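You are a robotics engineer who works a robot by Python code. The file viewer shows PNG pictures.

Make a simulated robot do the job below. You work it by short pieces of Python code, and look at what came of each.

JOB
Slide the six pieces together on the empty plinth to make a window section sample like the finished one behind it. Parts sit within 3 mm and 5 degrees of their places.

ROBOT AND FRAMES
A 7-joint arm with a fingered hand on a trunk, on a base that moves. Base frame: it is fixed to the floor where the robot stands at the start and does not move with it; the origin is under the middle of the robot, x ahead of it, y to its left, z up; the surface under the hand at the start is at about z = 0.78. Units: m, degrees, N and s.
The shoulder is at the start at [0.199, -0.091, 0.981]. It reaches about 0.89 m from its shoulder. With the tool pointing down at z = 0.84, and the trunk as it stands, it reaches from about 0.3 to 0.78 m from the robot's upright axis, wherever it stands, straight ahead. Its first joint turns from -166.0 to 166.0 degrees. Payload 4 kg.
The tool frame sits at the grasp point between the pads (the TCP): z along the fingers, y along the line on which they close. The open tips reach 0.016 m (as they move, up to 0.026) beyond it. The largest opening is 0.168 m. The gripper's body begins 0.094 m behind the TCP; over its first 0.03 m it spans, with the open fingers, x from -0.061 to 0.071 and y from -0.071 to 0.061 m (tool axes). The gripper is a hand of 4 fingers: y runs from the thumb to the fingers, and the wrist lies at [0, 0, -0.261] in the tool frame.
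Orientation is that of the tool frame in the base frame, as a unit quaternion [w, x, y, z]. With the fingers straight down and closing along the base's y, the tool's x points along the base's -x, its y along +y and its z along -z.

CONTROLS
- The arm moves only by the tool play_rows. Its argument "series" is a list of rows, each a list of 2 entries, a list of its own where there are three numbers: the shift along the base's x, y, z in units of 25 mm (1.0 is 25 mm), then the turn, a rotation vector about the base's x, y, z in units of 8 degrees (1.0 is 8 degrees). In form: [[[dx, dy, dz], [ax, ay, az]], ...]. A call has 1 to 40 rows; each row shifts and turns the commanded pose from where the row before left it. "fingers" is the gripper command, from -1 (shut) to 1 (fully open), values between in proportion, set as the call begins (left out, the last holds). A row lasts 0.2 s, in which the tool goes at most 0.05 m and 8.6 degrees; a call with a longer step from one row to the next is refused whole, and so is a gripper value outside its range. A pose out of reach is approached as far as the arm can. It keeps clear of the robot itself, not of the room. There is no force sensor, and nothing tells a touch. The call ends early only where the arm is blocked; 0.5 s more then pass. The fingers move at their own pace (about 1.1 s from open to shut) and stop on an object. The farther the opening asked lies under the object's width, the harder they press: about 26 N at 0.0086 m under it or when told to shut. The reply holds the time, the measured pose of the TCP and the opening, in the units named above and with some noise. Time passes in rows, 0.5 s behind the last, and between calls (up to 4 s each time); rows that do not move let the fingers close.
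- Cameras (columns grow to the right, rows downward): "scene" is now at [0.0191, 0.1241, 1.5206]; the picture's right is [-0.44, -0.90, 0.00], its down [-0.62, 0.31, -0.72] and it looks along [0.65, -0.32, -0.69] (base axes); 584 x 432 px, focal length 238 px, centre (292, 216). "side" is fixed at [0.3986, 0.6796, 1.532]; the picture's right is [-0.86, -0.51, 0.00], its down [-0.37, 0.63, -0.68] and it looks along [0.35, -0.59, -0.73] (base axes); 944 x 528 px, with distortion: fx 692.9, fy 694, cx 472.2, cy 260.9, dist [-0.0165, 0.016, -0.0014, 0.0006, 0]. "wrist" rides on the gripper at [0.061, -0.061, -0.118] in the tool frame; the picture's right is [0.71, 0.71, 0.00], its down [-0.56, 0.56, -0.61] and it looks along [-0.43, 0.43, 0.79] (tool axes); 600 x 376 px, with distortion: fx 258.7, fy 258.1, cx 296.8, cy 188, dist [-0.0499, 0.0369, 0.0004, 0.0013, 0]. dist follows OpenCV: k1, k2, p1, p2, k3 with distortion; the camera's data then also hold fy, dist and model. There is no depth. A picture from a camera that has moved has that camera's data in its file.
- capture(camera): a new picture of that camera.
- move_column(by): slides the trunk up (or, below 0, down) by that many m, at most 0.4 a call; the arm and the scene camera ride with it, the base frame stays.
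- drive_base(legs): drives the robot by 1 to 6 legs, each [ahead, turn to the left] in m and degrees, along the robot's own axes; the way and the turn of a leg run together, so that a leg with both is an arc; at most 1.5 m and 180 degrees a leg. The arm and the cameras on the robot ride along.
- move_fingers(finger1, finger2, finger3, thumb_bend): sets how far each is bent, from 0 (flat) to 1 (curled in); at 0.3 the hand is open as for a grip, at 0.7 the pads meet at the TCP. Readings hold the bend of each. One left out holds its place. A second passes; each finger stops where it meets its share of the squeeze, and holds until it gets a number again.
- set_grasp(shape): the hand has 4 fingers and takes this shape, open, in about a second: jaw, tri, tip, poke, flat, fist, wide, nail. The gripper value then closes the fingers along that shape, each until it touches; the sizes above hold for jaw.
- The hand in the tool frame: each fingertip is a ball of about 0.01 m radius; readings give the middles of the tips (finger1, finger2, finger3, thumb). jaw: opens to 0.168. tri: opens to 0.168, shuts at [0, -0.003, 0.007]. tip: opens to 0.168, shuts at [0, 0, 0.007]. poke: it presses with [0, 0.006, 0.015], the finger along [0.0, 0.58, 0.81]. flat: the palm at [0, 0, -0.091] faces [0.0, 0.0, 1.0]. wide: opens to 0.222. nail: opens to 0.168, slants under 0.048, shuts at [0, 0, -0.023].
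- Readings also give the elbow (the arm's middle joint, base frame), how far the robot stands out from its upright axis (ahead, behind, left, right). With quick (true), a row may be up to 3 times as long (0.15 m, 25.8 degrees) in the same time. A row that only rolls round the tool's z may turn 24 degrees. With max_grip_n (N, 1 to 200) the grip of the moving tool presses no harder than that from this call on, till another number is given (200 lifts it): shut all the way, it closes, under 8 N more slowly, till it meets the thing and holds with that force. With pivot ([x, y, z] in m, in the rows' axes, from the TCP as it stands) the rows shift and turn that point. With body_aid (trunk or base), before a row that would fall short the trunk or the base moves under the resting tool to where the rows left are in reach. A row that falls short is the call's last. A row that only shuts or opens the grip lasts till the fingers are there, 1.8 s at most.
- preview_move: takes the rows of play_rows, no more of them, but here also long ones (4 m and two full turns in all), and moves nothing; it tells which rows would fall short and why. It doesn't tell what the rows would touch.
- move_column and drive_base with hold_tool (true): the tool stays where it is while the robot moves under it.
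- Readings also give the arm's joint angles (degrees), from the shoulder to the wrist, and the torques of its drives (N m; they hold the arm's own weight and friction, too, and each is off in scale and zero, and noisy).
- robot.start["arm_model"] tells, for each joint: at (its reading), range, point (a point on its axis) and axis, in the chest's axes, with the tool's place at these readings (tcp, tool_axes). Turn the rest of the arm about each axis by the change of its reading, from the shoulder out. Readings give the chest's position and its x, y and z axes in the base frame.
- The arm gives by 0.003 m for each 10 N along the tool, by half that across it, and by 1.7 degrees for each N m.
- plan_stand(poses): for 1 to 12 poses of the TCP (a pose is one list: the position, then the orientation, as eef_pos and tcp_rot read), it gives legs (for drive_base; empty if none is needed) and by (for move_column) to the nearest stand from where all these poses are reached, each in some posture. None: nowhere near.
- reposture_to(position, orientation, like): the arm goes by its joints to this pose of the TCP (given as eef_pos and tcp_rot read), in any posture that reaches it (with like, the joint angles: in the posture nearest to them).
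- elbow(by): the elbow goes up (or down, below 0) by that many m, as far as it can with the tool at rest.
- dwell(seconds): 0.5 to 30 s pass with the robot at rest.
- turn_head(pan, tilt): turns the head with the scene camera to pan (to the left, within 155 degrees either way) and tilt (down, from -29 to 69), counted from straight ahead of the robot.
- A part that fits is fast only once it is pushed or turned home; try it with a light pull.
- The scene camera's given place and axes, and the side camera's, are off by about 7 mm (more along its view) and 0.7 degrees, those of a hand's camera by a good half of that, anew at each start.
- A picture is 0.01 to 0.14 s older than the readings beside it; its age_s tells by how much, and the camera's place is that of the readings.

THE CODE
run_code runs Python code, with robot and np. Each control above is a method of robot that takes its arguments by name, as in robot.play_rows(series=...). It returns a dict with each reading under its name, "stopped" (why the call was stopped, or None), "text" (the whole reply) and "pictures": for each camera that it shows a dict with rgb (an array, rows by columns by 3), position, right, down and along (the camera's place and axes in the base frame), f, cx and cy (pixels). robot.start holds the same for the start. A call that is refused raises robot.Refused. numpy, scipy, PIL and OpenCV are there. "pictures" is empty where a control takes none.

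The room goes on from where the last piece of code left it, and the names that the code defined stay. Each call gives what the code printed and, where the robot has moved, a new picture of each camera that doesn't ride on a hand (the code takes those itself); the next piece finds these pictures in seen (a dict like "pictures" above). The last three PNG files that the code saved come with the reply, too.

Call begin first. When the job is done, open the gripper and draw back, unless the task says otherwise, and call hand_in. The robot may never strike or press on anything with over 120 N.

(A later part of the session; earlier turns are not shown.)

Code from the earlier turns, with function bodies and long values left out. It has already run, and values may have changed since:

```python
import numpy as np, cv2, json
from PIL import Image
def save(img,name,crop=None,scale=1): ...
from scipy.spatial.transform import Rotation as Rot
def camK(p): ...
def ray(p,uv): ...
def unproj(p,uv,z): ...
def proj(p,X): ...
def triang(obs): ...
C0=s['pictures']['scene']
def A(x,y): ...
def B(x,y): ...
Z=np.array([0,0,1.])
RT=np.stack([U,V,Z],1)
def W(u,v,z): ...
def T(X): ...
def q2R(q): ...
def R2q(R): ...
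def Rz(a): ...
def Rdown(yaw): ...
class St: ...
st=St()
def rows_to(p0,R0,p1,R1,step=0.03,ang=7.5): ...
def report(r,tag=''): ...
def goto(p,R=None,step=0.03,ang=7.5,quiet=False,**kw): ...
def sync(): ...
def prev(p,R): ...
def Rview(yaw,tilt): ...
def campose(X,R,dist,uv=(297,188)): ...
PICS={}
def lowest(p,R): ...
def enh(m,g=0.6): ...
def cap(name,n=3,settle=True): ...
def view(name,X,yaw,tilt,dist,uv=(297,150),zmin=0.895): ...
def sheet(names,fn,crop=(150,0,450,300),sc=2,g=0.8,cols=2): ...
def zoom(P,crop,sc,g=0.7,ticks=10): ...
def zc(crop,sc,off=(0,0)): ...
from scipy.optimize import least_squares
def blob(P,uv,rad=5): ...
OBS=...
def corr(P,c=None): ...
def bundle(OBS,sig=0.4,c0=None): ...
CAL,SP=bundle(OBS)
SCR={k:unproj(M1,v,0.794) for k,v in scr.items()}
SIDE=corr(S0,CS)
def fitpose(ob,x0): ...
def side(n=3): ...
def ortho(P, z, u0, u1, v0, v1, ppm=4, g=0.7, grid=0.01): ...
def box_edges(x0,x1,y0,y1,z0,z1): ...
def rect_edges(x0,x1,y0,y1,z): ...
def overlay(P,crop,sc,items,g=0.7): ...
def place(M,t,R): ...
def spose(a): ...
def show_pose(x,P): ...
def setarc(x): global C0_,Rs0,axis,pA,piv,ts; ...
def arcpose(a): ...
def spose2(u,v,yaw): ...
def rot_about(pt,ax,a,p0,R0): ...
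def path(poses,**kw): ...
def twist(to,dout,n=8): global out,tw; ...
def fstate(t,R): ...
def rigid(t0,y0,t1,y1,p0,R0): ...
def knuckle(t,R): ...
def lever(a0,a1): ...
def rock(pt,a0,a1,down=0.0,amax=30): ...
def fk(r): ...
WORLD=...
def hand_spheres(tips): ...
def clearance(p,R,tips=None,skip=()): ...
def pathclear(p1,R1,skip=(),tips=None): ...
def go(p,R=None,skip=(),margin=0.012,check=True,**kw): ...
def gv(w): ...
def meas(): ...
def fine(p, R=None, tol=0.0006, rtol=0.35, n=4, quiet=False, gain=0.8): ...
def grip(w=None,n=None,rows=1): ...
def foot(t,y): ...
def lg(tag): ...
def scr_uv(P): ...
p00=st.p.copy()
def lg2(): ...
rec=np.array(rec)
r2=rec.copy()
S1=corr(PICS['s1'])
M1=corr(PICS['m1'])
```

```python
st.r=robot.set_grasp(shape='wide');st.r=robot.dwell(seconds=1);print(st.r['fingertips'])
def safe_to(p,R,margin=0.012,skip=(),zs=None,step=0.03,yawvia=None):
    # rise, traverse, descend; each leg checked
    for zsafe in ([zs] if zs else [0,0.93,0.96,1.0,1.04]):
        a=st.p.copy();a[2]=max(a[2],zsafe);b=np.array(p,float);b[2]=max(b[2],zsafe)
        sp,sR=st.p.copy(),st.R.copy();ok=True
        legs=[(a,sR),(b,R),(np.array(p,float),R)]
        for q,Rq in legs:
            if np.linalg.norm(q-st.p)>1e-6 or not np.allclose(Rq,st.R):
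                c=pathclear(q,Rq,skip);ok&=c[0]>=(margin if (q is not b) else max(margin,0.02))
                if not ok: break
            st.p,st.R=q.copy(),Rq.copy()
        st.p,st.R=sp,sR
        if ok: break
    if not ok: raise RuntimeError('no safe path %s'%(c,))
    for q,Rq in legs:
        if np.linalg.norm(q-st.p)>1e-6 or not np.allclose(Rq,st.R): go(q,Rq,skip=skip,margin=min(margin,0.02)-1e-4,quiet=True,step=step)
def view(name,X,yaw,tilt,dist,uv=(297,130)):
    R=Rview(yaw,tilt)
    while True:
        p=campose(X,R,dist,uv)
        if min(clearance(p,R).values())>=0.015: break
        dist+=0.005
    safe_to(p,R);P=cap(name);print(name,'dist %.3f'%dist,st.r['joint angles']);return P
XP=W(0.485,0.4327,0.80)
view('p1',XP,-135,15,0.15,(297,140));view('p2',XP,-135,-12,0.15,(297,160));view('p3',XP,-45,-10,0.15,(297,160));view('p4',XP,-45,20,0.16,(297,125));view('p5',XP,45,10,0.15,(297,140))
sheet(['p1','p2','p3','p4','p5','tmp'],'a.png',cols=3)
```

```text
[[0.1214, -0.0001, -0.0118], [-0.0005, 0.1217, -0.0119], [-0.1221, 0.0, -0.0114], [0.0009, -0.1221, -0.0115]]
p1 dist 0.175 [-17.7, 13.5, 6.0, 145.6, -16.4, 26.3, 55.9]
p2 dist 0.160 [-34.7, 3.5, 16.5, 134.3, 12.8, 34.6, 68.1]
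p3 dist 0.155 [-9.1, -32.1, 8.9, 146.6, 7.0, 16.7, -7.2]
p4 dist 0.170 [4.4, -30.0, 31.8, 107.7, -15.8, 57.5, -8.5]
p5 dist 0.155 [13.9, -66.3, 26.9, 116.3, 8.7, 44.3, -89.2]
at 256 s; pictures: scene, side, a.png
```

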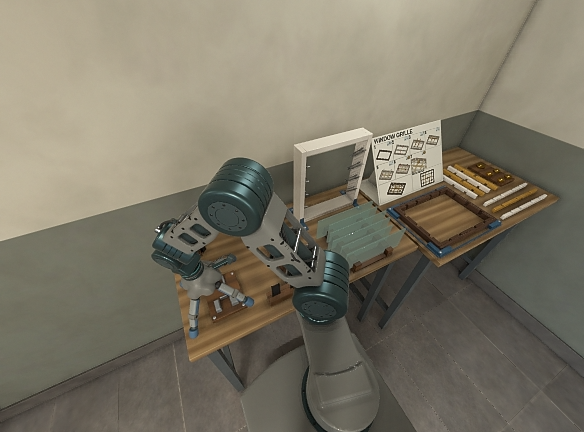

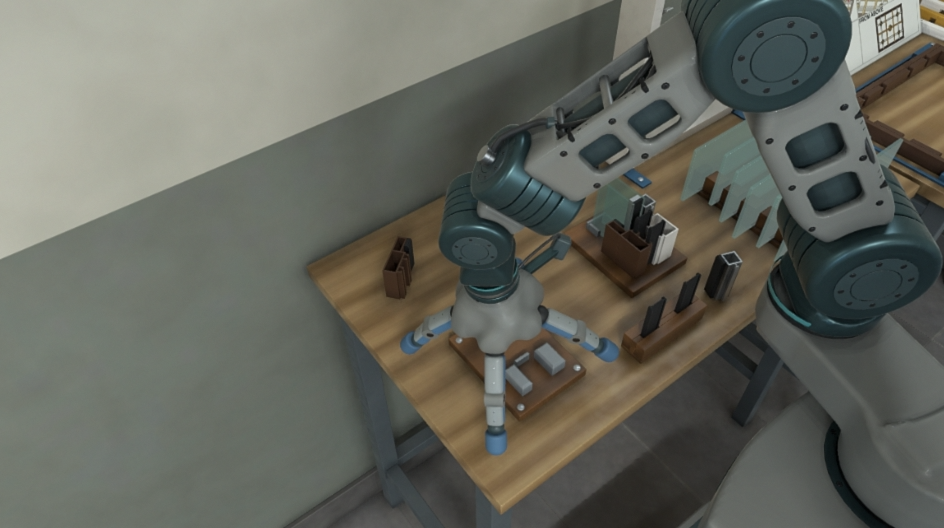

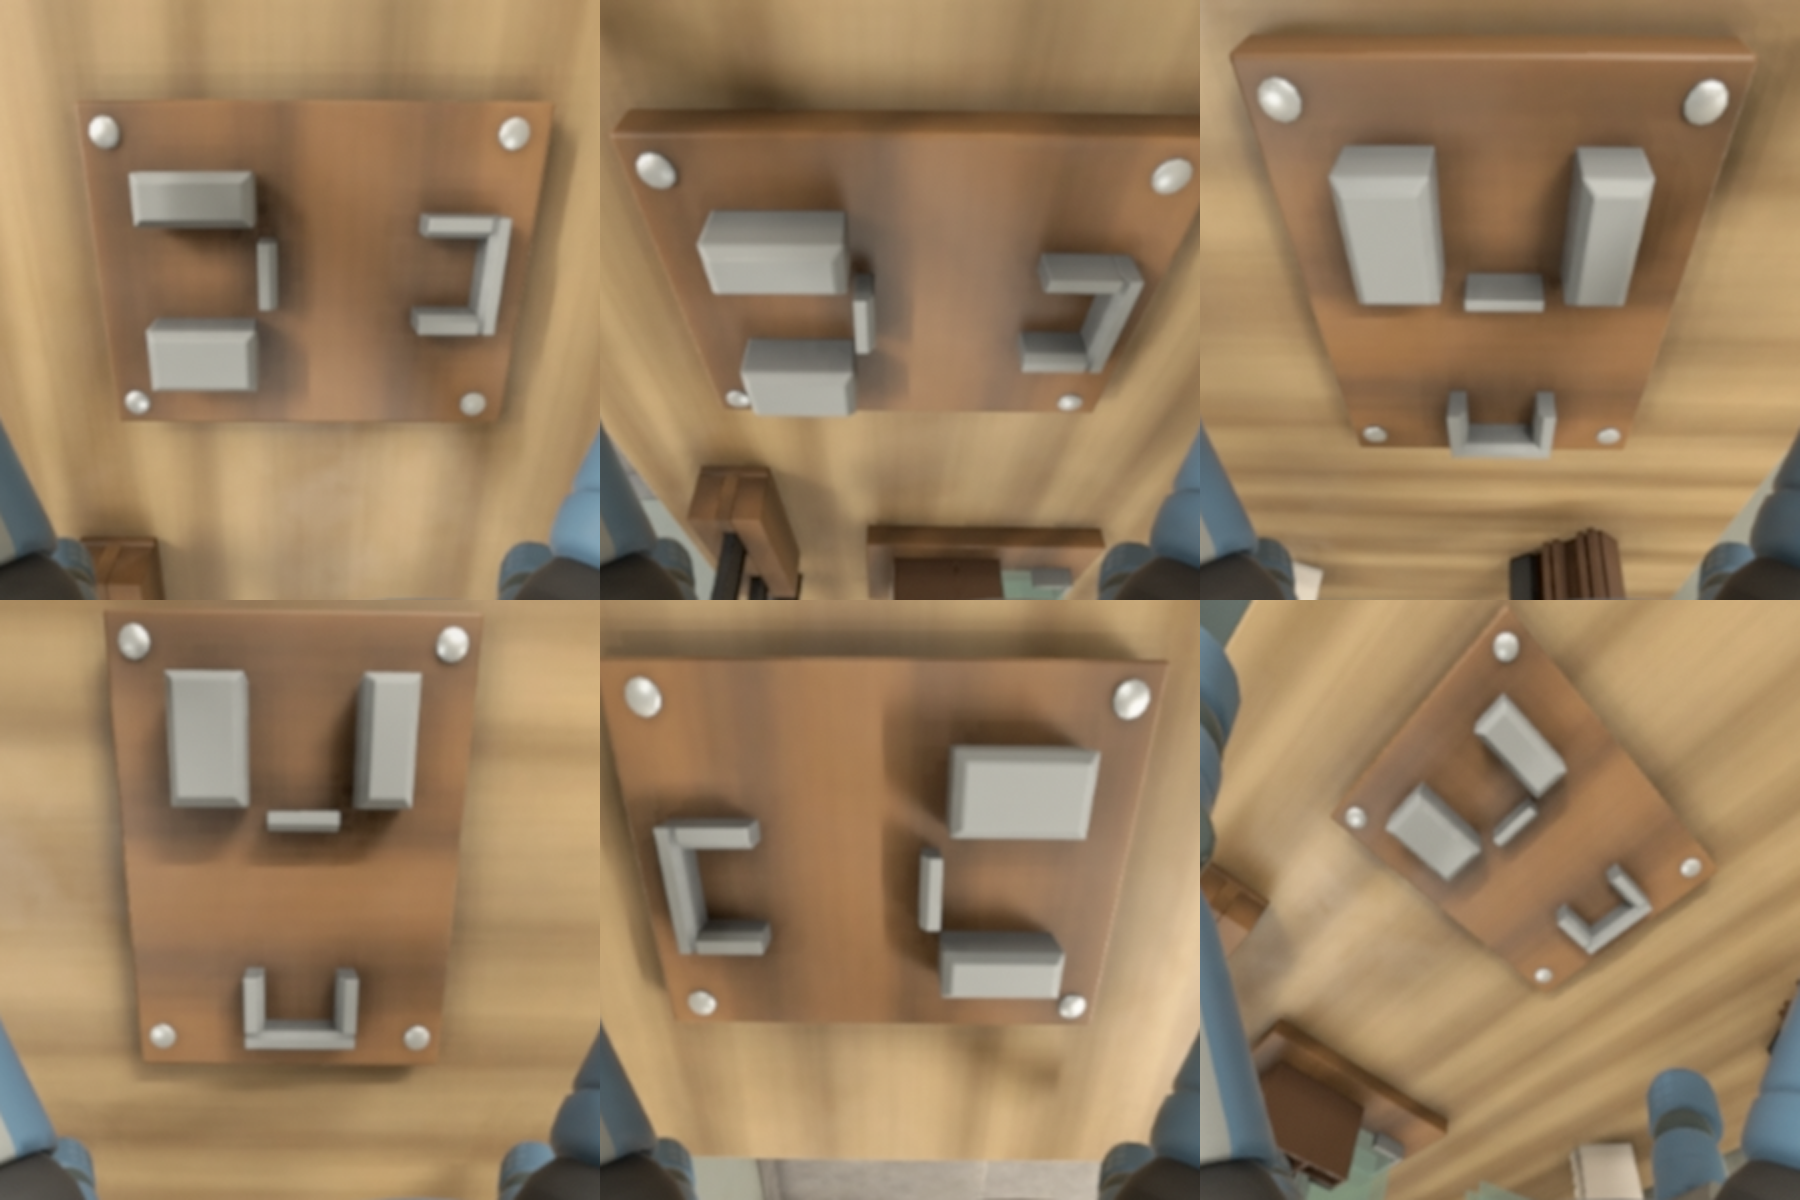

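```python
def blob2(P,uv,rad):
    m=P['m'];f=m[...,2]/(m[...,0]+8)   # greyness against wood
    x,y=uv
    for it in range(4):
        r_=int(rad)+5;yy,xx=np.mgrid[int(y)-r_:int(y)+r_+2,int(x)-r_:int(x)+r_+2]
        w=f[np.clip(yy,0,375),np.clip(xx,0,599)];rr=np.hypot(xx-x,yy-y);bg=np.median(w[(rr>rad+2)&(rr<rad+5)]);hi=np.median(w[rr<rad*0.5])
        w=np.clip(((w-bg)/(hi-bg)-0.35)/0.45,0,1)*(rr<=rad+3);x=(w*xx).sum()/w.sum();y=(w*yy).sum()/w.sum()
    return np.array([x,y])
def screw_obs(P,k,Pc=None):
    Pc=Pc or corr(P);uv=proj(Pc,SCR[k])[0];d=(SCR[k]-Pc['position'])@Pc['along'];return blob2(P,uv,0.0052*258/d)
OB2={'S'+k:[(n,screw_obs(PICS[n],k)) for n in('p1','p2','p3','p4','p5','tmp','m1') if not(n=='p2' and k=='NR') and not (n=='p5' and k=='NL')] for k in SCR}
def bundle2(OBS,sig):
    names=list(OBS);views=sorted({n for k in names for n,_ in OBS[k]})
    X0=np.array([triang([(corr(PICS[n]),uv) for n,uv in OBS[k]])[0] for k in names]);nv=len(views)
    byv={n:([i for i,k in enumerate(names) for m,uv in OBS[k] if m==n],np.array([uv for k in names for m,uv in OBS[k] if m==n]),np.array([sig(k) for k in names for m,uv in OBS[k] if m==n])) for n in views}
    def f(x):
        c=x[:6];dv=x[6:6+6*nv].reshape(-1,6);X=x[6+6*nv:].reshape(-1,3)
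        res=[c[:3]/0.003,c[3:]/np.radians(0.4),(dv[:,:3]/0.0006).ravel(),(dv[:,3:]/np.radians(0.06)).ravel()]
        for n,d in zip(views,dv):
            i,uv,sg=byv[n];res.append(((proj(corr(PICS[n],c+d),X[i])-uv)/sg[:,None]).ravel())
        return np.concatenate(res)
    o=least_squares(f,np.r_[CAL,np.zeros(6*nv),X0.ravel()],x_scale=1e-3,loss='soft_l1')
    cov=np.linalg.inv(o.jac.T@o.jac);sd=np.sqrt(np.diag(cov))
    print('cal mm',o.x[:3]*1e3,'deg',np.degrees(o.x[3:6]),'sd',sd[:3]*1e3,np.degrees(sd[3:6]),'rms',o.fun[6+6*nv:].std())
    dv=dict(zip(views,o.x[6:6+6*nv].reshape(-1,6)))
    for n in views: print(n,np.round(dv[n][:3]*1e3,2),np.round(np.degrees(dv[n][3:]),2))
    return o.x[:6],dict(zip(names,o.x[6+6*nv:].reshape(-1,3))),dv
c,XX,DV=bundle2({**OBS,**OB2},lambda k:0.2 if k[0]=='S' else 0.4)
for k in OB2: print(k,np.round(T(XX[k])*1e3,2),[np.round(proj(corr(PICS[n],c+DV[n]),XX[k])[0]-uv,1).tolist() for n,uv in OB2[k]])
for k in OBS: print(k,np.round(T(XX[k])*1e3,1))
```

```text
cal mm [0.4722 0.1263 2.9906] deg [-0.2934 -0.3648  0.0616] sd [0.5455 0.846  1.8229] [0.1033 0.1652 0.2175] rms 0.48335631236293897
m1 [-0.68  0.39  0.13] [-0.02 -0.03  0.02]
p1 [ 0.41 -0.17  0.05] [ 0.   -0.    0.04]
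p2 [-0.03  0.11  0.26] [-0.01  0.02 -0.02]
p3 [-0.31 -0.26  0.59] [ 0.01 -0.01  0.  ]
p4 [ 0.15 -0.88 -0.34] [ 0.02  0.02 -0.02]
p5 [ 0.6   0.46 -0.32] [-0.02  0.    0.01]
s1 [-0.15  0.41  0.15] [-0.02 -0.03  0.01]
s2 [-0.04 -0.05  0.14] [ 0.01  0.01 -0.01]
s3 [-0.64 -0.06 -0.25] [ 0.02 -0.01 -0.01]
tmp [ 0.86 -0.14 -0.25] [ 0.    0.05 -0.02]
SNR [426.4  386.72 794.83] [[-0.0, 0.1], [0.0, -0.0], [-0.0, 0.1], [-0.0, 0.0], [0.1, 0.0], [0.1, -0.1]]
SNL [426.6  478.75 794.99] [[0.1, -0.1], [0.0, 0.0], [-0.0, 0.0], [0.0, -0.1], [-0.1, -0.1], [-0.0, 0.0]]
SFR [551.43 386.36 794.71] [[-0.1, 0.0], [0.1, 0.0], [0.1, 0.0], [0.0, -0.1], [0.0, -0.1], [0.2, 0.1], [-0.0, 0.0]]
SFL [551.6  478.46 794.68] [[0.0, -0.0], [-0.1, -0.0], [-0.1, -0.0], [0.0, 0.0], [0.0, 0.1], [-0.0, -0.0], [-0.1, 0.1]]
plNR [469.3 129.5 792.2]
plNL [471.  239.1 790.8]
plFR [612.9 127.2 793.5]
plFL [614.6 236.9 793. ]
wNR [485.3 146.6 849.5]
wNL [486.  173.1 848.8]
wFR [525.7 146.  849. ]
bNL [487.4 220.5 847.9]
bNR [486.8 200.8 848.7]
bFL [553.6 219.6 847.7]
dNR [531.8 145.9 866.4]
dNL [532.2 167.3 866. ]
dFR [552.8 145.5 866.2]
dFL [552.8 166.8 866.1]
gFR [596.1 175.7 889.1]
gFL [596.6 195.4 888.8]
gNL [531.6 196.1 889.7]
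scr [635.2  48.3 783.9]
at 256 s; pictures: none, as the robot has not moved
```

```python
CAL=c.copy();SCR={k:XX['S'+k] for k in SCR}
for n in DV: PICS[n]['dv']=DV[n]
def C(n):
    P=PICS[n];return corr(P,CAL+P.get('dv',0))
def options(X,tilt,dist,uv=(297,130),yaws=range(-180,61,15)):
    out=[]
    for y in yaws:
        R=Rview(y,tilt);d=dist
        while d<0.3:
            c=clearance(campose(X,R,d,uv),R)
            if min(c.values())>=0.015: break
            d+=0.005
        out.append((y,round(d,3),min(c,key=c.get)))
    print(out)
XB=W(0.695,0.48,0.837);XW=W(0.737,0.293,0.837)
options(XB,15,0.11,(297,90));options(XW,15,0.11,(297,90));options(XW,0,0.11,(297,90))
options(W(0.412,0.24,0.86),15,0.11,(297,90));options(W(0.41,0.122,0.855),15,0.11,(297,90));options(W(0.735,0.165,0.87),0,0.13,(297,120))
```

```text
[(-180, 0.155, 'wall'), (-165, 0.3, 'wall'), (-150, 0.3, 'wall'), (-135, 0.125, 'wall'), (-120, 0.3, 'wall'), (-105, 0.3, 'wall'), (-90, 0.3, 'wall'), (-75, 0.3, 'wall'), (-60, 0.3, 'wall'), (-45, 0.3, 'wall'), (-30, 0.3, 'wall'), (-15, 0.3, 'wall'), (0, 0.3, 'wall'), (15, 0.3, 'wall'), (30, 0.3, 'wall'), (45, 0.11, 'wall'), (60, 0.3, 'wall')]
[(-180, 0.3, 'wall'), (-165, 0.3, 'wall'), (-150, 0.3, 'wall'), (-135, 0.3, 'wall'), (-120, 0.3, 'wall'), (-105, 0.3, 'wall'), (-90, 0.3, 'wall'), (-75, 0.3, 'wall'), (-60, 0.3, 'wall'), (-45, 0.3, 'wall'), (-30, 0.3, 'wall'), (-15, 0.3, 'wall'), (0, 0.3, 'wall'), (15, 0.3, 'wall'), (30, 0.3, 'wall'), (45, 0.3, 'wall'), (60, 0.3, 'wall')]
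[(-180, 0.3, 'wall'), (-165, 0.3, 'wall'), (-150, 0.3, 'wall'), (-135, 0.3, 'wall'), (-120, 0.3, 'wall'), (-105, 0.3, 'wall'), (-90, 0.3, 'wall'), (-75, 0.3, 'wall'), (-60, 0.3, 'wall'), (-45, 0.3, 'wall'), (-30, 0.3, 'wall'), (-15, 0.3, 'wall'), (0, 0.3, 'wall'), (15, 0.3, 'wall'), (30, 0.3, 'wall'), (45, 0.3, 'wall'), (60, 0.3, 'wall')]
[(-180, 0.165, 'bead'), (-165, 0.165, 'bead'), (-150, 0.165, 'sample'), (-135, 0.2, 'sample'), (-120, 0.21, 'sample'), (-105, 0.21, 'sample'), (-90, 0.21, 'sample'), (-75, 0.205, 'sample'), (-60, 0.21, 'sample'), (-45, 0.21, 'sample'), (-30, 0.21, 'sample'), (-15, 0.21, 'sample'), (0, 0.155, 'sample'), (15, 0.165, 'sample'), (30, 0.165, 'sample'), (45, 0.165, 'sample'), (60, 0.165, 'sample')]
[(-180, 0.22, 'rack'), (-165, 0.22, 'rack'), (-150, 0.22, 'rack'), (-135, 0.22, 'rack'), (-120, 0.22, 'rack'), (-105, 0.22, 'rack'), (-90, 0.22, 'rack'), (-75, 0.22, 'rack'), (-60, 0.22, 'rack'), (-45, 0.22, 'rack'), (-30, 0.215, 'sample'), (-15, 0.21, 'sample'), (0, 0.215, 'sample'), (15, 0.215, 'sample'), (30, 0.215, 'sample'), (45, 0.21, 'sample'), (60, 0.18, 'holder')]
[(-180, 0.3, 'wall'), (-165, 0.3, 'wall'), (-150, 0.3, 'wall'), (-135, 0.3, 'wall'), (-120, 0.3, 'wall'), (-105, 0.3, 'wall'), (-90, 0.3, 'wall'), (-75, 0.3, 'wall'), (-60, 0.3, 'wall'), (-45, 0.3, 'wall'), (-30, 0.3, 'wall'), (-15, 0.3, 'wall'), (0, 0.3, 'wall'), (15, 0.3, 'wall'), (30, 0.3, 'wall'), (45, 0.3, 'frame'), (60, 0.3, 'wall')]
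at 256 s; pictures: none, as the robot has not moved
```

```python
def line_pts(P,cols,y0f,half=12,ch=None):
    m=(P['m'] if 'm' in P else P['rgb']).astype(float).mean(2);out=[]
    for x in cols:
        y0=int(y0f(x));c=cv2.GaussianBlur(m,(0,0),1)[y0-half:y0+half,x];g=np.abs(np.gradient(c));i=g[1:-1].argmax()+1
        out.append((x,y0-half+i+0.5*(g[i-1]-g[i+1])/(g[i-1]-2*g[i]+g[i+1])))
    return np.array(out)
ps=line_pts(SIDE,range(20,560,60),lambda x:258-x*258/612)
sc=seen['scene'];pc=line_pts(sc,range(10,140,20),lambda x:243-x*0.245)
pc0=line_pts(C0,range(20,280,40),lambda x:172-x*0.04)
def rays(P,uv):
    o,v=ray(P,uv);return T(o),T(v)
for uw in(0.81,0.83,0.85,0.88,0.92):
    zz=[]
    for P,uv in((SIDE,ps),(sc,pc),(C0,pc0)):
        o,v=rays(P,uv);zz.append(np.round((o[2]+v[:,2]*(uw-o[0])/v[:,0]).mean(),4))
    for n in('m11',):
        pass
    print(uw,zz)
print(T(unproj(sc,[(0,425),(160,342)],0.0)),T(unproj(C0,[(50,296),(150,291)],0.0)))
Image.fromarray(zoom(sc,(0,200,260,432),4)).save('a.png')
Image.fromarray(zoom(PICS['m11'],(250,0,600,260),3)).save('b.png')
```

```text
0.81 [np.float64(1.0032), np.float64(1.0123), np.float64(1.0206)]
0.83 [np.float64(0.988), np.float64(0.9987), np.float64(1.0087)]
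0.85 [np.float64(0.9729), np.float64(0.9852), np.float64(0.9968)]
0.88 [np.float64(0.9501), np.float64(0.9649), np.float64(0.9789)]
0.92 [np.float64(0.9198), np.float64(0.9379), np.float64(0.9551)]
[[0.807  1.5894 0.    ]
 [0.8604 0.8669 0.    ]] [[0.8745 1.7177 0.    ]
 [0.8672 1.0499 0.    ]]
at 256 s; pictures: a.png, b.png
```

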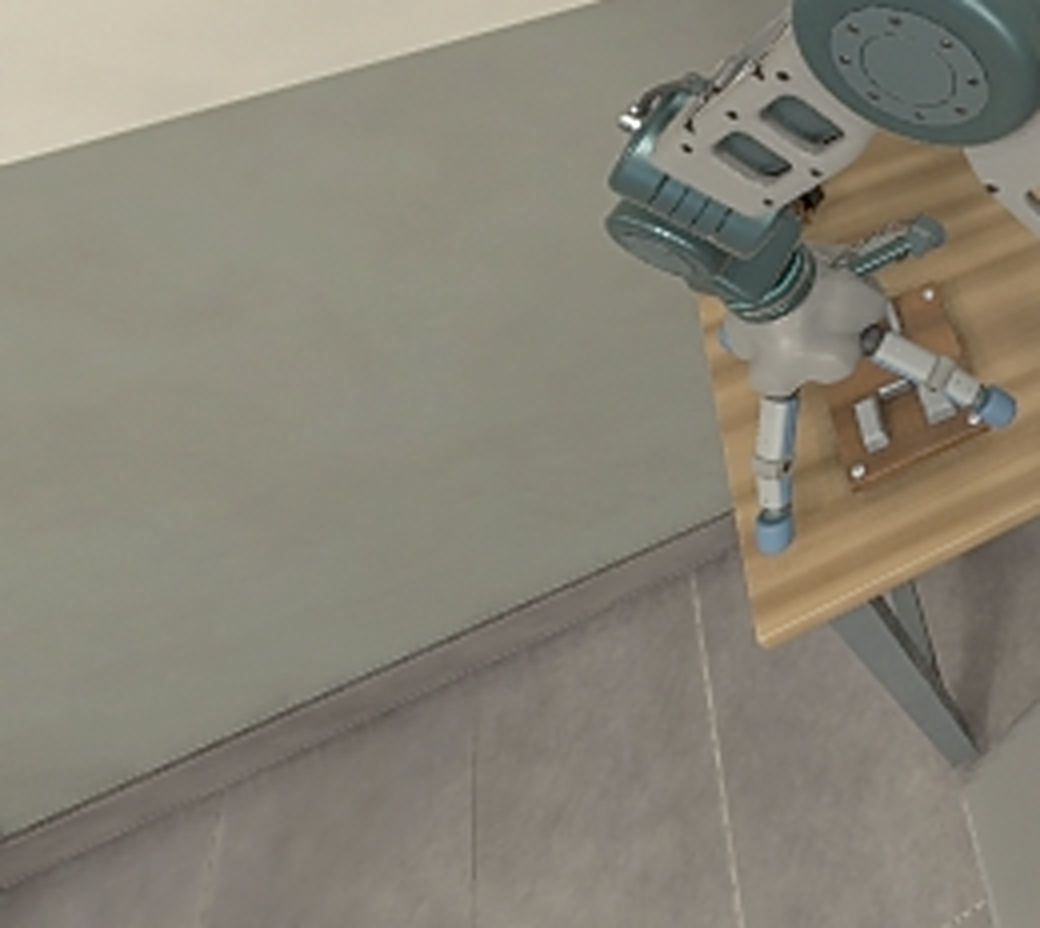

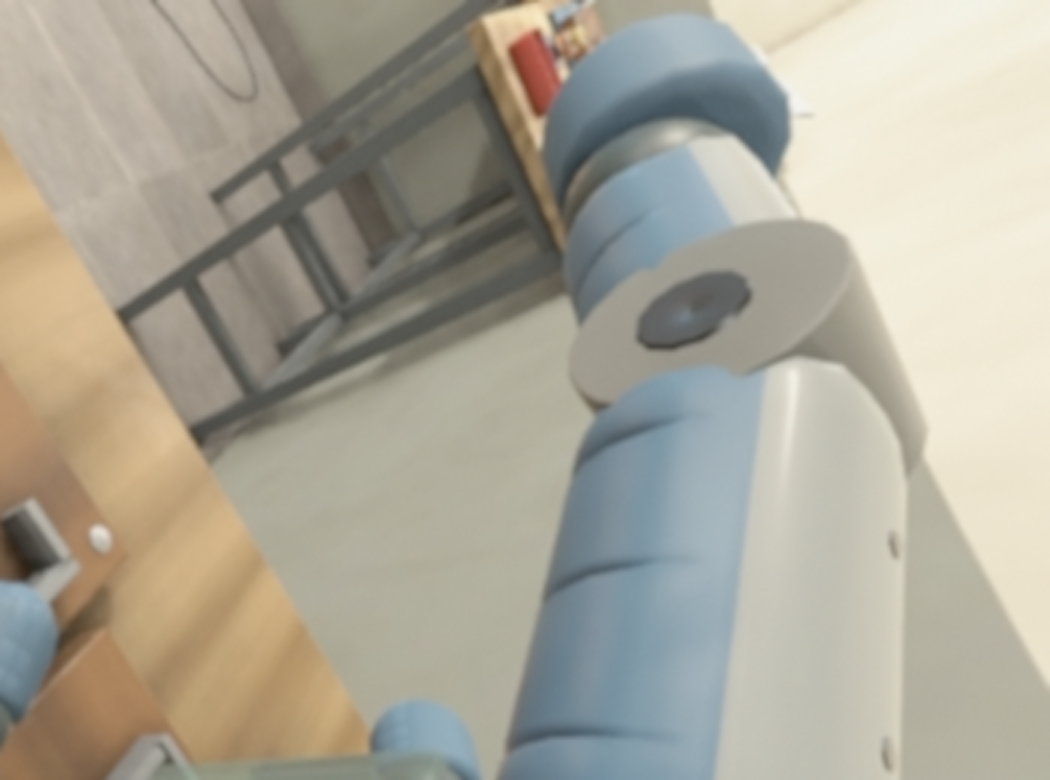

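```python
o,v=rays(C('m11'),[(250+926/3,462/3),(250+1045/3,672/3)]);print([o[2]+v[:,2]*(uw-o[0])/v[:,0] for uw in(0.81,0.83)])
go(st.p+Z*0.15,quiet=True)
go(W(0.52,0.43,0.97),Rdown(-45))
st.r=robot.set_grasp(shape='jaw');st.r=robot.dwell(seconds=1)
Y=range(-240,61,15)
options(XB,15,0.11,(297,90),Y);options(XW,15,0.11,(297,90),Y);options(XW,-10,0.15,(297,188),Y);options(W(0.735,0.165,0.87),-10,0.15,(297,188),Y)
```

```text
[array([0.9996, 1.0004]), array([1.0013, 1.0022])]
 t 260.2 uvz [0.5198 0.4308 0.9703] err mm [-0.2  0.8  0.3] rot [ 0.2 -0.2  0.4] w 0.2221 stop None
[(-240, 0.165, 'plinth'), (-225, 0.15, 'plinth'), (-210, 0.135, 'table'), (-195, 0.165, 'plinth'), (-180, 0.165, 'plinth'), (-165, 0.155, 'plinth'), (-150, 0.135, 'table'), (-135, 0.135, 'table'), (-120, 0.3, 'wall'), (-105, 0.3, 'wall'), (-90, 0.3, 'wall'), (-75, 0.3, 'wall'), (-60, 0.3, 'wall'), (-45, 0.3, 'wall'), (-30, 0.3, 'wall'), (-15, 0.3, 'wall'), (0, 0.3, 'wall'), (15, 0.3, 'wall'), (30, 0.3, 'wall'), (45, 0.13, 'table'), (60, 0.135, 'table')]
[(-240, 0.24, 'sample'), (-225, 0.24, 'sample'), (-210, 0.145, 'sample'), (-195, 0.3, 'wall'), (-180, 0.3, 'wall'), (-165, 0.3, 'wall'), (-150, 0.3, 'wall'), (-135, 0.3, 'wall'), (-120, 0.3, 'wall'), (-105, 0.3, 'wall'), (-90, 0.3, 'wall'), (-75, 0.3, 'wall'), (-60, 0.3, 'wall'), (-45, 0.3, 'wall'), (-30, 0.3, 'wall'), (-15, 0.3, 'wall'), (0, 0.3, 'wall'), (15, 0.3, 'wall'), (30, 0.3, 'wall'), (45, 0.3, 'wall'), (60, 0.3, 'wall')]
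[(-240, 0.3, 'wall'), (-225, 0.3, 'wall'), (-210, 0.3, 'wall'), (-195, 0.3, 'wall'), (-180, 0.3, 'wall'), (-165, 0.3, 'wall'), (-150, 0.3, 'wall'), (-135, 0.3, 'wall'), (-120, 0.3, 'wall'), (-105, 0.265, 'wall'), (-90, 0.235, 'wall'), (-75, 0.215, 'wall'), (-60, 0.235, 'sample'), (-45, 0.17, 'wall'), (-30, 0.195, 'wall'), (-15, 0.215, 'wall'), (0, 0.3, 'sample'), (15, 0.3, 'sample'), (30, 0.3, 'frame'), (45, 0.3, 'frame'), (60, 0.3, 'wall')]
[(-240, 0.3, 'wall'), (-225, 0.3, 'wall'), (-210, 0.3, 'wall'), (-195, 0.3, 'wall'), (-180, 0.3, 'wall'), (-165, 0.3, 'wall'), (-150, 0.3, 'wall'), (-135, 0.3, 'wall'), (-120, 0.3, 'wall'), (-105, 0.26, 'wall'), (-90, 0.255, 'sample'), (-75, 0.255, 'sample'), (-60, 0.255, 'sample'), (-45, 0.17, 'wall'), (-30, 0.255, 'sample'), (-15, 0.3, 'frame'), (0, 0.3, 'frame'), (15, 0.3, 'frame'), (30, 0.3, 'frame'), (45, 0.3, 'frame'), (60, 0.3, 'wall')]
at 262 s; pictures: scene, side
```

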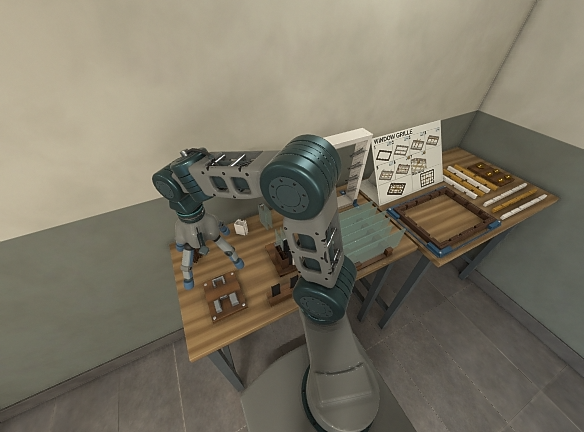

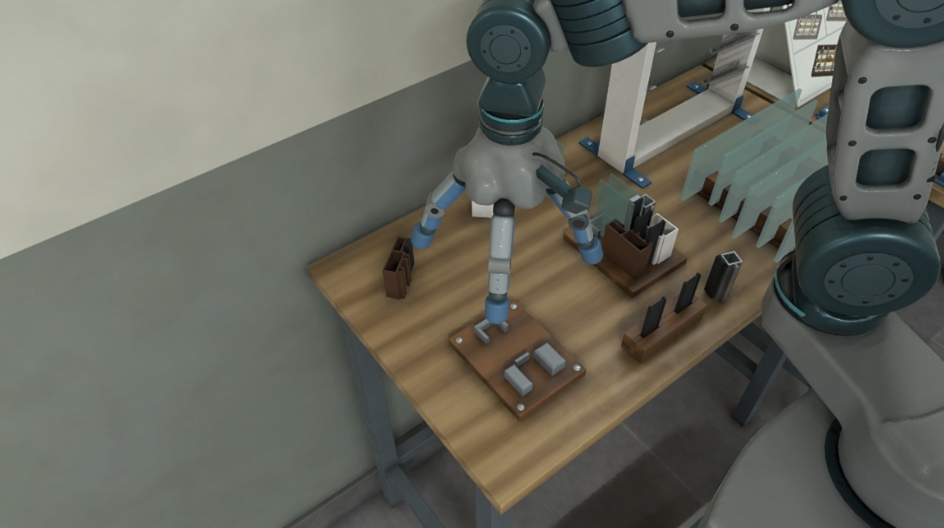

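```python
WORLD['wall']=(1.313,0.2,0.5,2,0,3.0)
view('b1',XB,-135,15,0.135,(297,90));view('b2',XB,-45,-8,0.15,(297,170))
view('w1',XW,-45,-10,0.17,(297,188));view('w2',XW,-75,-10,0.215,(297,188))
view('g1',W(0.735,0.165,0.87),-45,-12,0.19,(297,200))
Image.fromarray(zoom(PICS['b1'],(210,20,390,190),7,0.5)).save('a.png')
sheet(['b2','w1','w2','g1'],'b.png',crop=(210,70,390,270),sc=4,g=0.7)
```

```text
b1 dist 0.135 [4.7, -16.5, 42.6, 85.6, -21.2, 46.8, 71.7]
Traceback (most recent call last):
  File "code55", line 3, in <module>
    view('b1',XB,-135,15,0.135,(297,90));view('b2',XB,-45,-8,0.15,(297,170))
                                         ~~~~^^^^^^^^^^^^^^^^^^^^^^^^^^^^^^^
  File "code50", line 25, in view
    safe_to(p,R);P=cap(name);print(name,'dist %.3f'%dist,st.r['joint angles']);return P
    ~~~~~~~^^^^^
  File "code50", line 16, in safe_to
    if not ok: raise RuntimeError('no safe path %s'%(c,))
               ^^^^^^^^^^^^^^^^^^^^^^^^^^^^^^^^^^^^^^^^^^
RuntimeError: no safe path (np.float64(0.010994331063531381), 'wall')
at 267 s; pictures: scene, side
```

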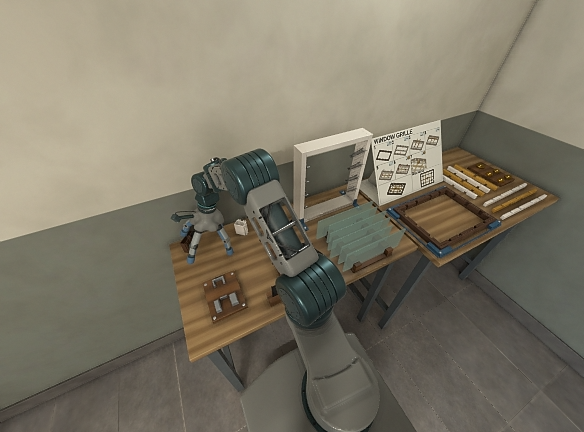

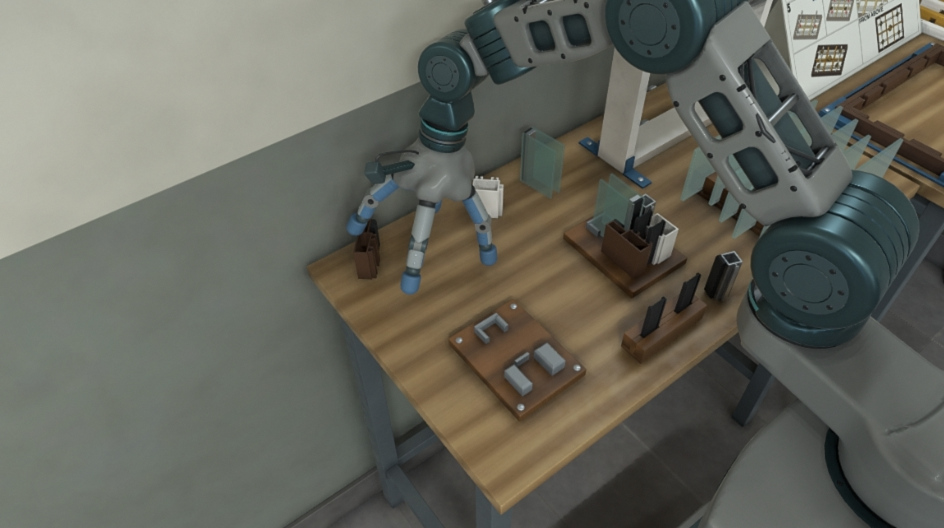

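```python
print(st.r['text'])
P=PICS['b1'];save(P['rgb'],'a.png',None,2)
SN=side();cr=(330,170,520,320)
Image.fromarray(np.hstack([zoom(SIDE,cr,4),zoom(SN,cr,4)])).save('b.png')
p0=W(0.52,0.43,0.97);R0_=Rdown(-45);p1=st.p;rv=Rot.from_matrix(st.R@R0_.T).as_rotvec();print(T(p1),np.degrees(rv))
for f in np.linspace(0,1,11):
    p=p0+(p1-p0)*f;R=Rot.from_rotvec(rv*f).as_matrix()@R0_;c=clearance(p,R);print(round(f,1),round(c['brown'],3),T(p+np.array(st.r['fingertips'])@R.T).round(3).tolist())
```

```text
t: 267.1
eef_pos: [0.8108, 0.1342, 0.8331]
tcp_rot: [-0.105, 0.971, 0.201, 0.072]
grip_width: 0.1675
shape: jaw
bend: [0.3, 0.3, 0.3, 0.3]
fingertips: [[0.094, 0.0003, 0.0058], [0.0, 0.094, 0.0071], [-0.0943, 0.0, 0.0063], [-0.0004, -0.0936, 0.0073]]
joint angles: [4.7, -16.5, 42.6, 85.6, -21.2, 46.8, 71.7]
joint torques: [-0.66, 0.73, -18.76, -4.57, -0.46, -0.15, 0.03]
elbow: [0.5399, 0.093, 1.2307]
trunk travel left (down, up): [-0.546, 0.044]
robot x, y, heading: [0.1351, 0.2287, -22.9]
stands out: [0.74, 0.262, 0.267, 0.267]
chest position: [0.138, 0.2335, 1.0623]
chest axes: [[0.9214, -0.3886, -0.0001], [0.3886, 0.9214, -0.0001], [0.0001, 0.0001, 1.0]]
head pan, tilt: [-26.2, 43.8]
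[0.696  0.4328 0.8337] [ 15.3735   6.3994 -89.4392]
0.0 0.132 [[0.454, 0.497, 0.964], [0.586, 0.496, 0.963], [0.587, 0.363, 0.964], [0.454, 0.364, 0.963]]
0.1 0.107 [[0.482, 0.507, 0.953], [0.613, 0.486, 0.949], [0.593, 0.354, 0.947], [0.462, 0.375, 0.949]]
0.2 0.088 [[0.513, 0.515, 0.942], [0.639, 0.474, 0.935], [0.598, 0.347, 0.931], [0.472, 0.388, 0.936]]
0.3 0.072 [[0.544, 0.52, 0.931], [0.662, 0.461, 0.92], [0.602, 0.342, 0.915], [0.484, 0.402, 0.924]]
0.4 0.055 [[0.576, 0.524, 0.92], [0.683, 0.447, 0.905], [0.605, 0.339, 0.899], [0.498, 0.416, 0.911]]
0.5 0.039 [[0.608, 0.525, 0.908], [0.701, 0.433, 0.89], [0.608, 0.339, 0.883], [0.514, 0.431, 0.9]]
0.6 0.031 [[0.64, 0.524, 0.897], [0.718, 0.419, 0.874], [0.61, 0.341, 0.868], [0.533, 0.446, 0.888]]
0.7 0.034 [[0.672, 0.521, 0.884], [0.732, 0.405, 0.858], [0.614, 0.345, 0.853], [0.554, 0.461, 0.877]]
0.8 0.023 [[0.704, 0.515, 0.872], [0.744, 0.393, 0.842], [0.618, 0.351, 0.838], [0.577, 0.474, 0.866]]
0.9 0.025 [[0.734, 0.508, 0.859], [0.754, 0.381, 0.826], [0.623, 0.36, 0.824], [0.602, 0.487, 0.855]]
1.0 0.019 [[0.763, 0.498, 0.845], [0.762, 0.37, 0.81], [0.629, 0.37, 0.81], [0.63, 0.498, 0.844]]
at 267 s; pictures: a.png, b.png
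```

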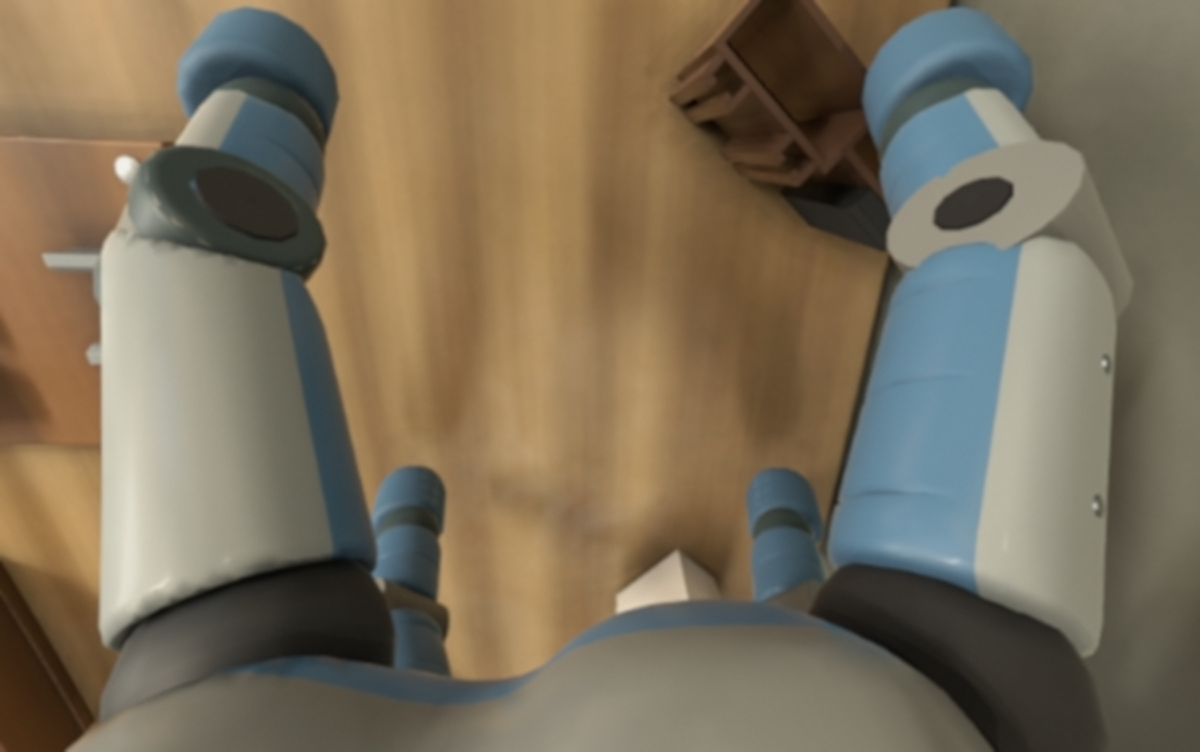

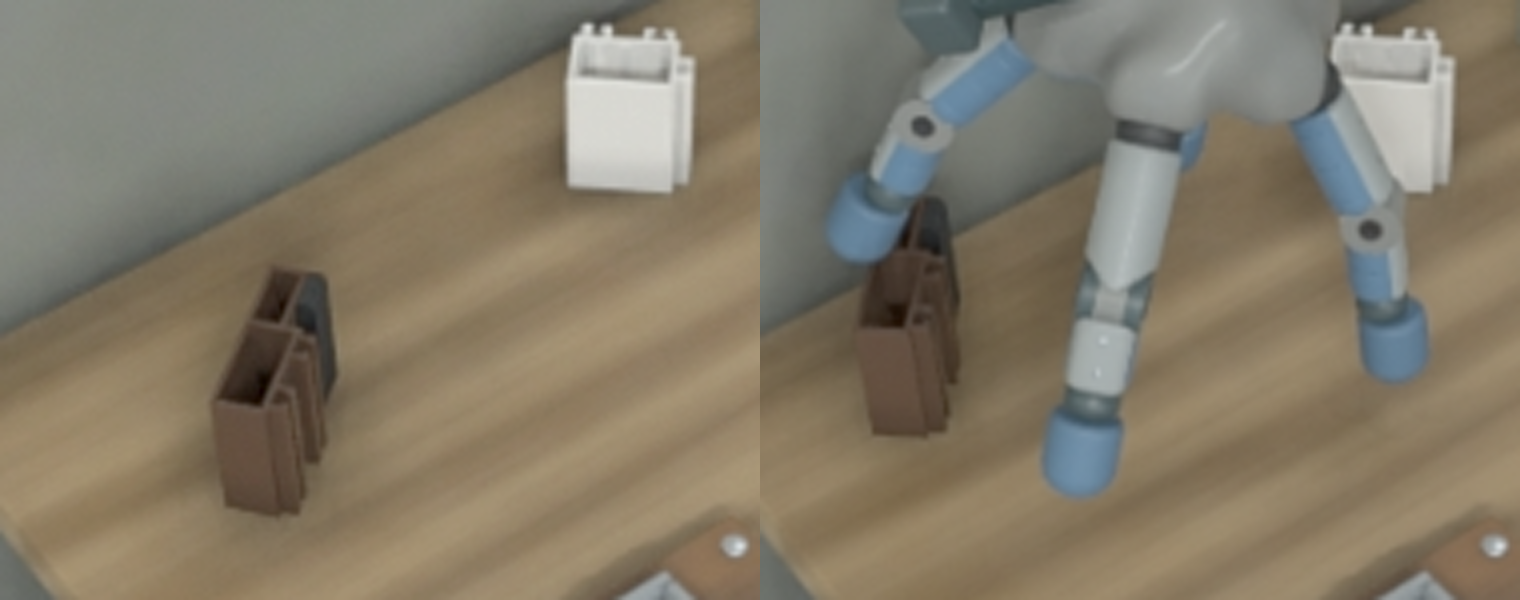

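```python
goto(st.p+Z*0.02,step=0.003);goto(st.p+Z*0.025,step=0.006)
P=cap('b2');SN=side()
Image.fromarray(np.hstack([ortho(C('b1'),0.837,0.69,0.79,0.43,0.54,7,0.55),ortho(C('b2'),0.837,0.69,0.79,0.43,0.54,7,0.55)])).save('a.png')
def lowpt(p,R):
    Cc,rad=hand_spheres(st.r['fingertips']);return ((p+Cc@R.T)[:,2]-rad).min()
def safe_to(p,R,margin=0.015,skip=(),zlow=0.935,fast=0.02,slow=0.008,via=None):
    # rise straight, traverse with the whole hand above zlow, descend straight
    p=np.array(p,float);rv=Rot.from_matrix(R@st.R.T).as_rotvec()
    drop=max(-lowpt(np.zeros(3),Rot.from_rotvec(rv*f).as_matrix()@st.R) for f in np.linspace(0,1,7))
    zt=zlow+drop
    if st.p[2]<zt:
        if zt-st.p[2]>0.03: go(st.p+Z*0.03,skip=skip,margin=-1,step=slow,quiet=True)
        go(np.r_[st.p[:2],zt],skip=skip,margin=0.003,step=fast,quiet=True)
    b=np.r_[p[:2],max(p[2],zt)]
    turn=np.degrees(np.linalg.norm(rv))
    if turn>3 and pathclear(b,R)[0]<0.035:
        # near the wall or frame: turn in open space
        m=W(min(T(st.p)[0],T(b)[0],0.62),np.clip((T(st.p)[1]+T(b)[1])/2,0.25,0.5),max(b[2],st.p[2]))
        go(m,margin=0.008,step=fast,quiet=True);go(m,R,margin=0.03,ang=6,quiet=True)
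    go(b,R,margin=min(margin,0.012),step=fast,ang=5,quiet=True)
    if b[2]-p[2]>0.04: go(p+Z*0.04,skip=skip,margin=margin,step=0.015,quiet=True)
    if np.linalg.norm(st.p-p)>1e-6: go(p,skip=skip,margin=margin,step=slow,quiet=True)
```

```text
t 268.8 uvz [0.697  0.4325 0.8534] err mm [ 1.  -0.2 -0.3] rot [-0.5 -0.4  0.7] w 0.1675 stop None
 t 270.1 uvz [0.6961 0.4344 0.8795] err mm [0.1 1.7 0.8] rot [-0.5 -0.3  0.7] w 0.1675 stop None
at 271 s; pictures: scene, side, a.png
```

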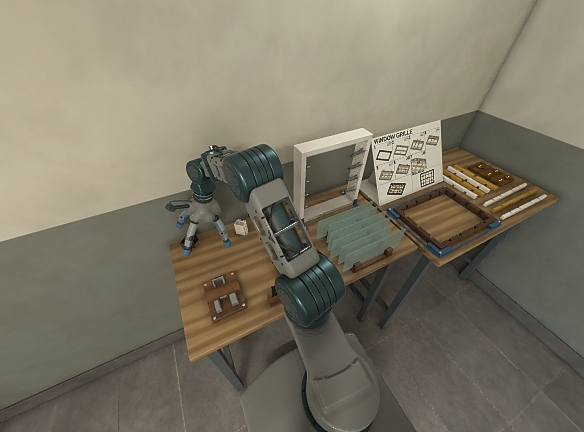

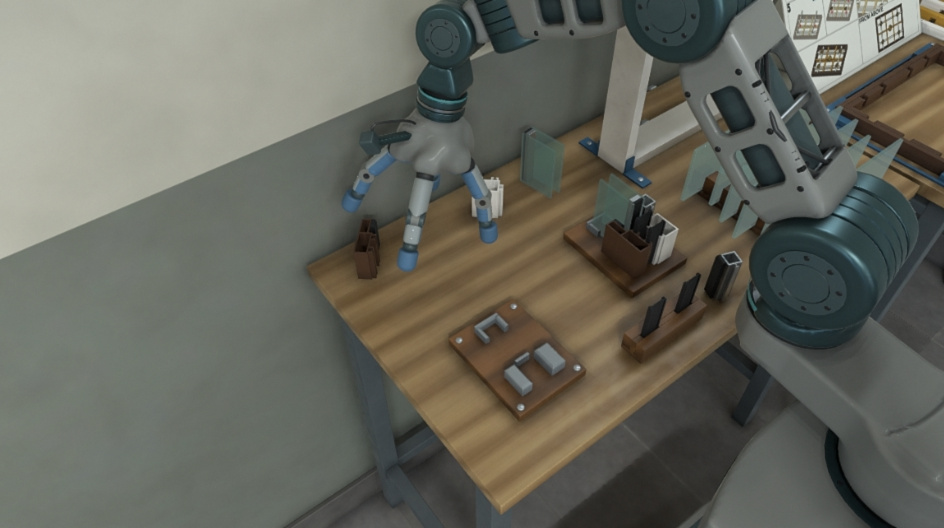

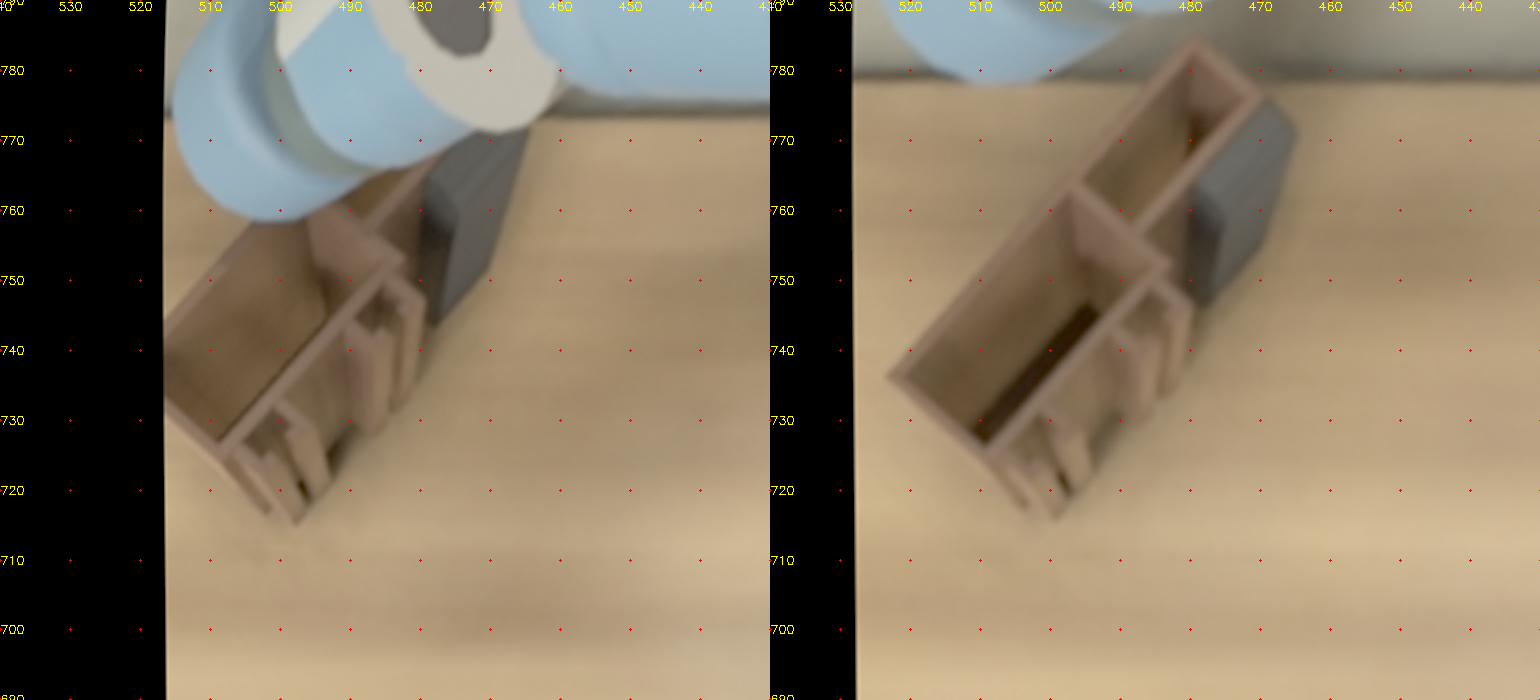

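```python
WORLD['brown']=(0.7525,0.493,0.036,0.016,-42,0.84)
XB=W(0.7525,0.493,0.825)
def view(name,X,yaw,tilt,dist,uv=(297,130),margin=0.02):
    R=Rview(yaw,tilt)
    while True:
        p=campose(X,R,dist,uv)
        if min(clearance(p,R).values())>=margin: break
        dist+=0.005;assert dist<0.35
    safe_to(p,R);P=cap(name);print(name,'dist %.3f'%dist,st.r['joint angles']);return P
view('b3',XB,-45,-12,0.19,(297,200))
view('w1',XW,-45,-12,0.18,(297,200));view('w2',XW,-75,-12,0.22,(297,200))
view('g1',W(0.735,0.165,0.87),-45,-12,0.19,(297,210))
sheet(['b3','w1','w2','g1'],'b.png',crop=(210,90,390,290),sc=4,g=0.7)
```

```text
b3 dist 0.190 [3.6, -37.0, 42.6, 82.4, 9.3, 44.2, -19.7]
w1 dist 0.340 [26.8, -49.4, -0.3, 123.3, 6.6, 45.4, -28.4]
w2 dist 0.220 [14.3, -36.1, 27.2, 102.1, 12.6, 42.1, -3.4]
g1 dist 0.300 [38.0, -38.8, 3.9, 118.1, 0.0, 45.7, -45.2]
at 307 s; pictures: scene, side, b.png
```

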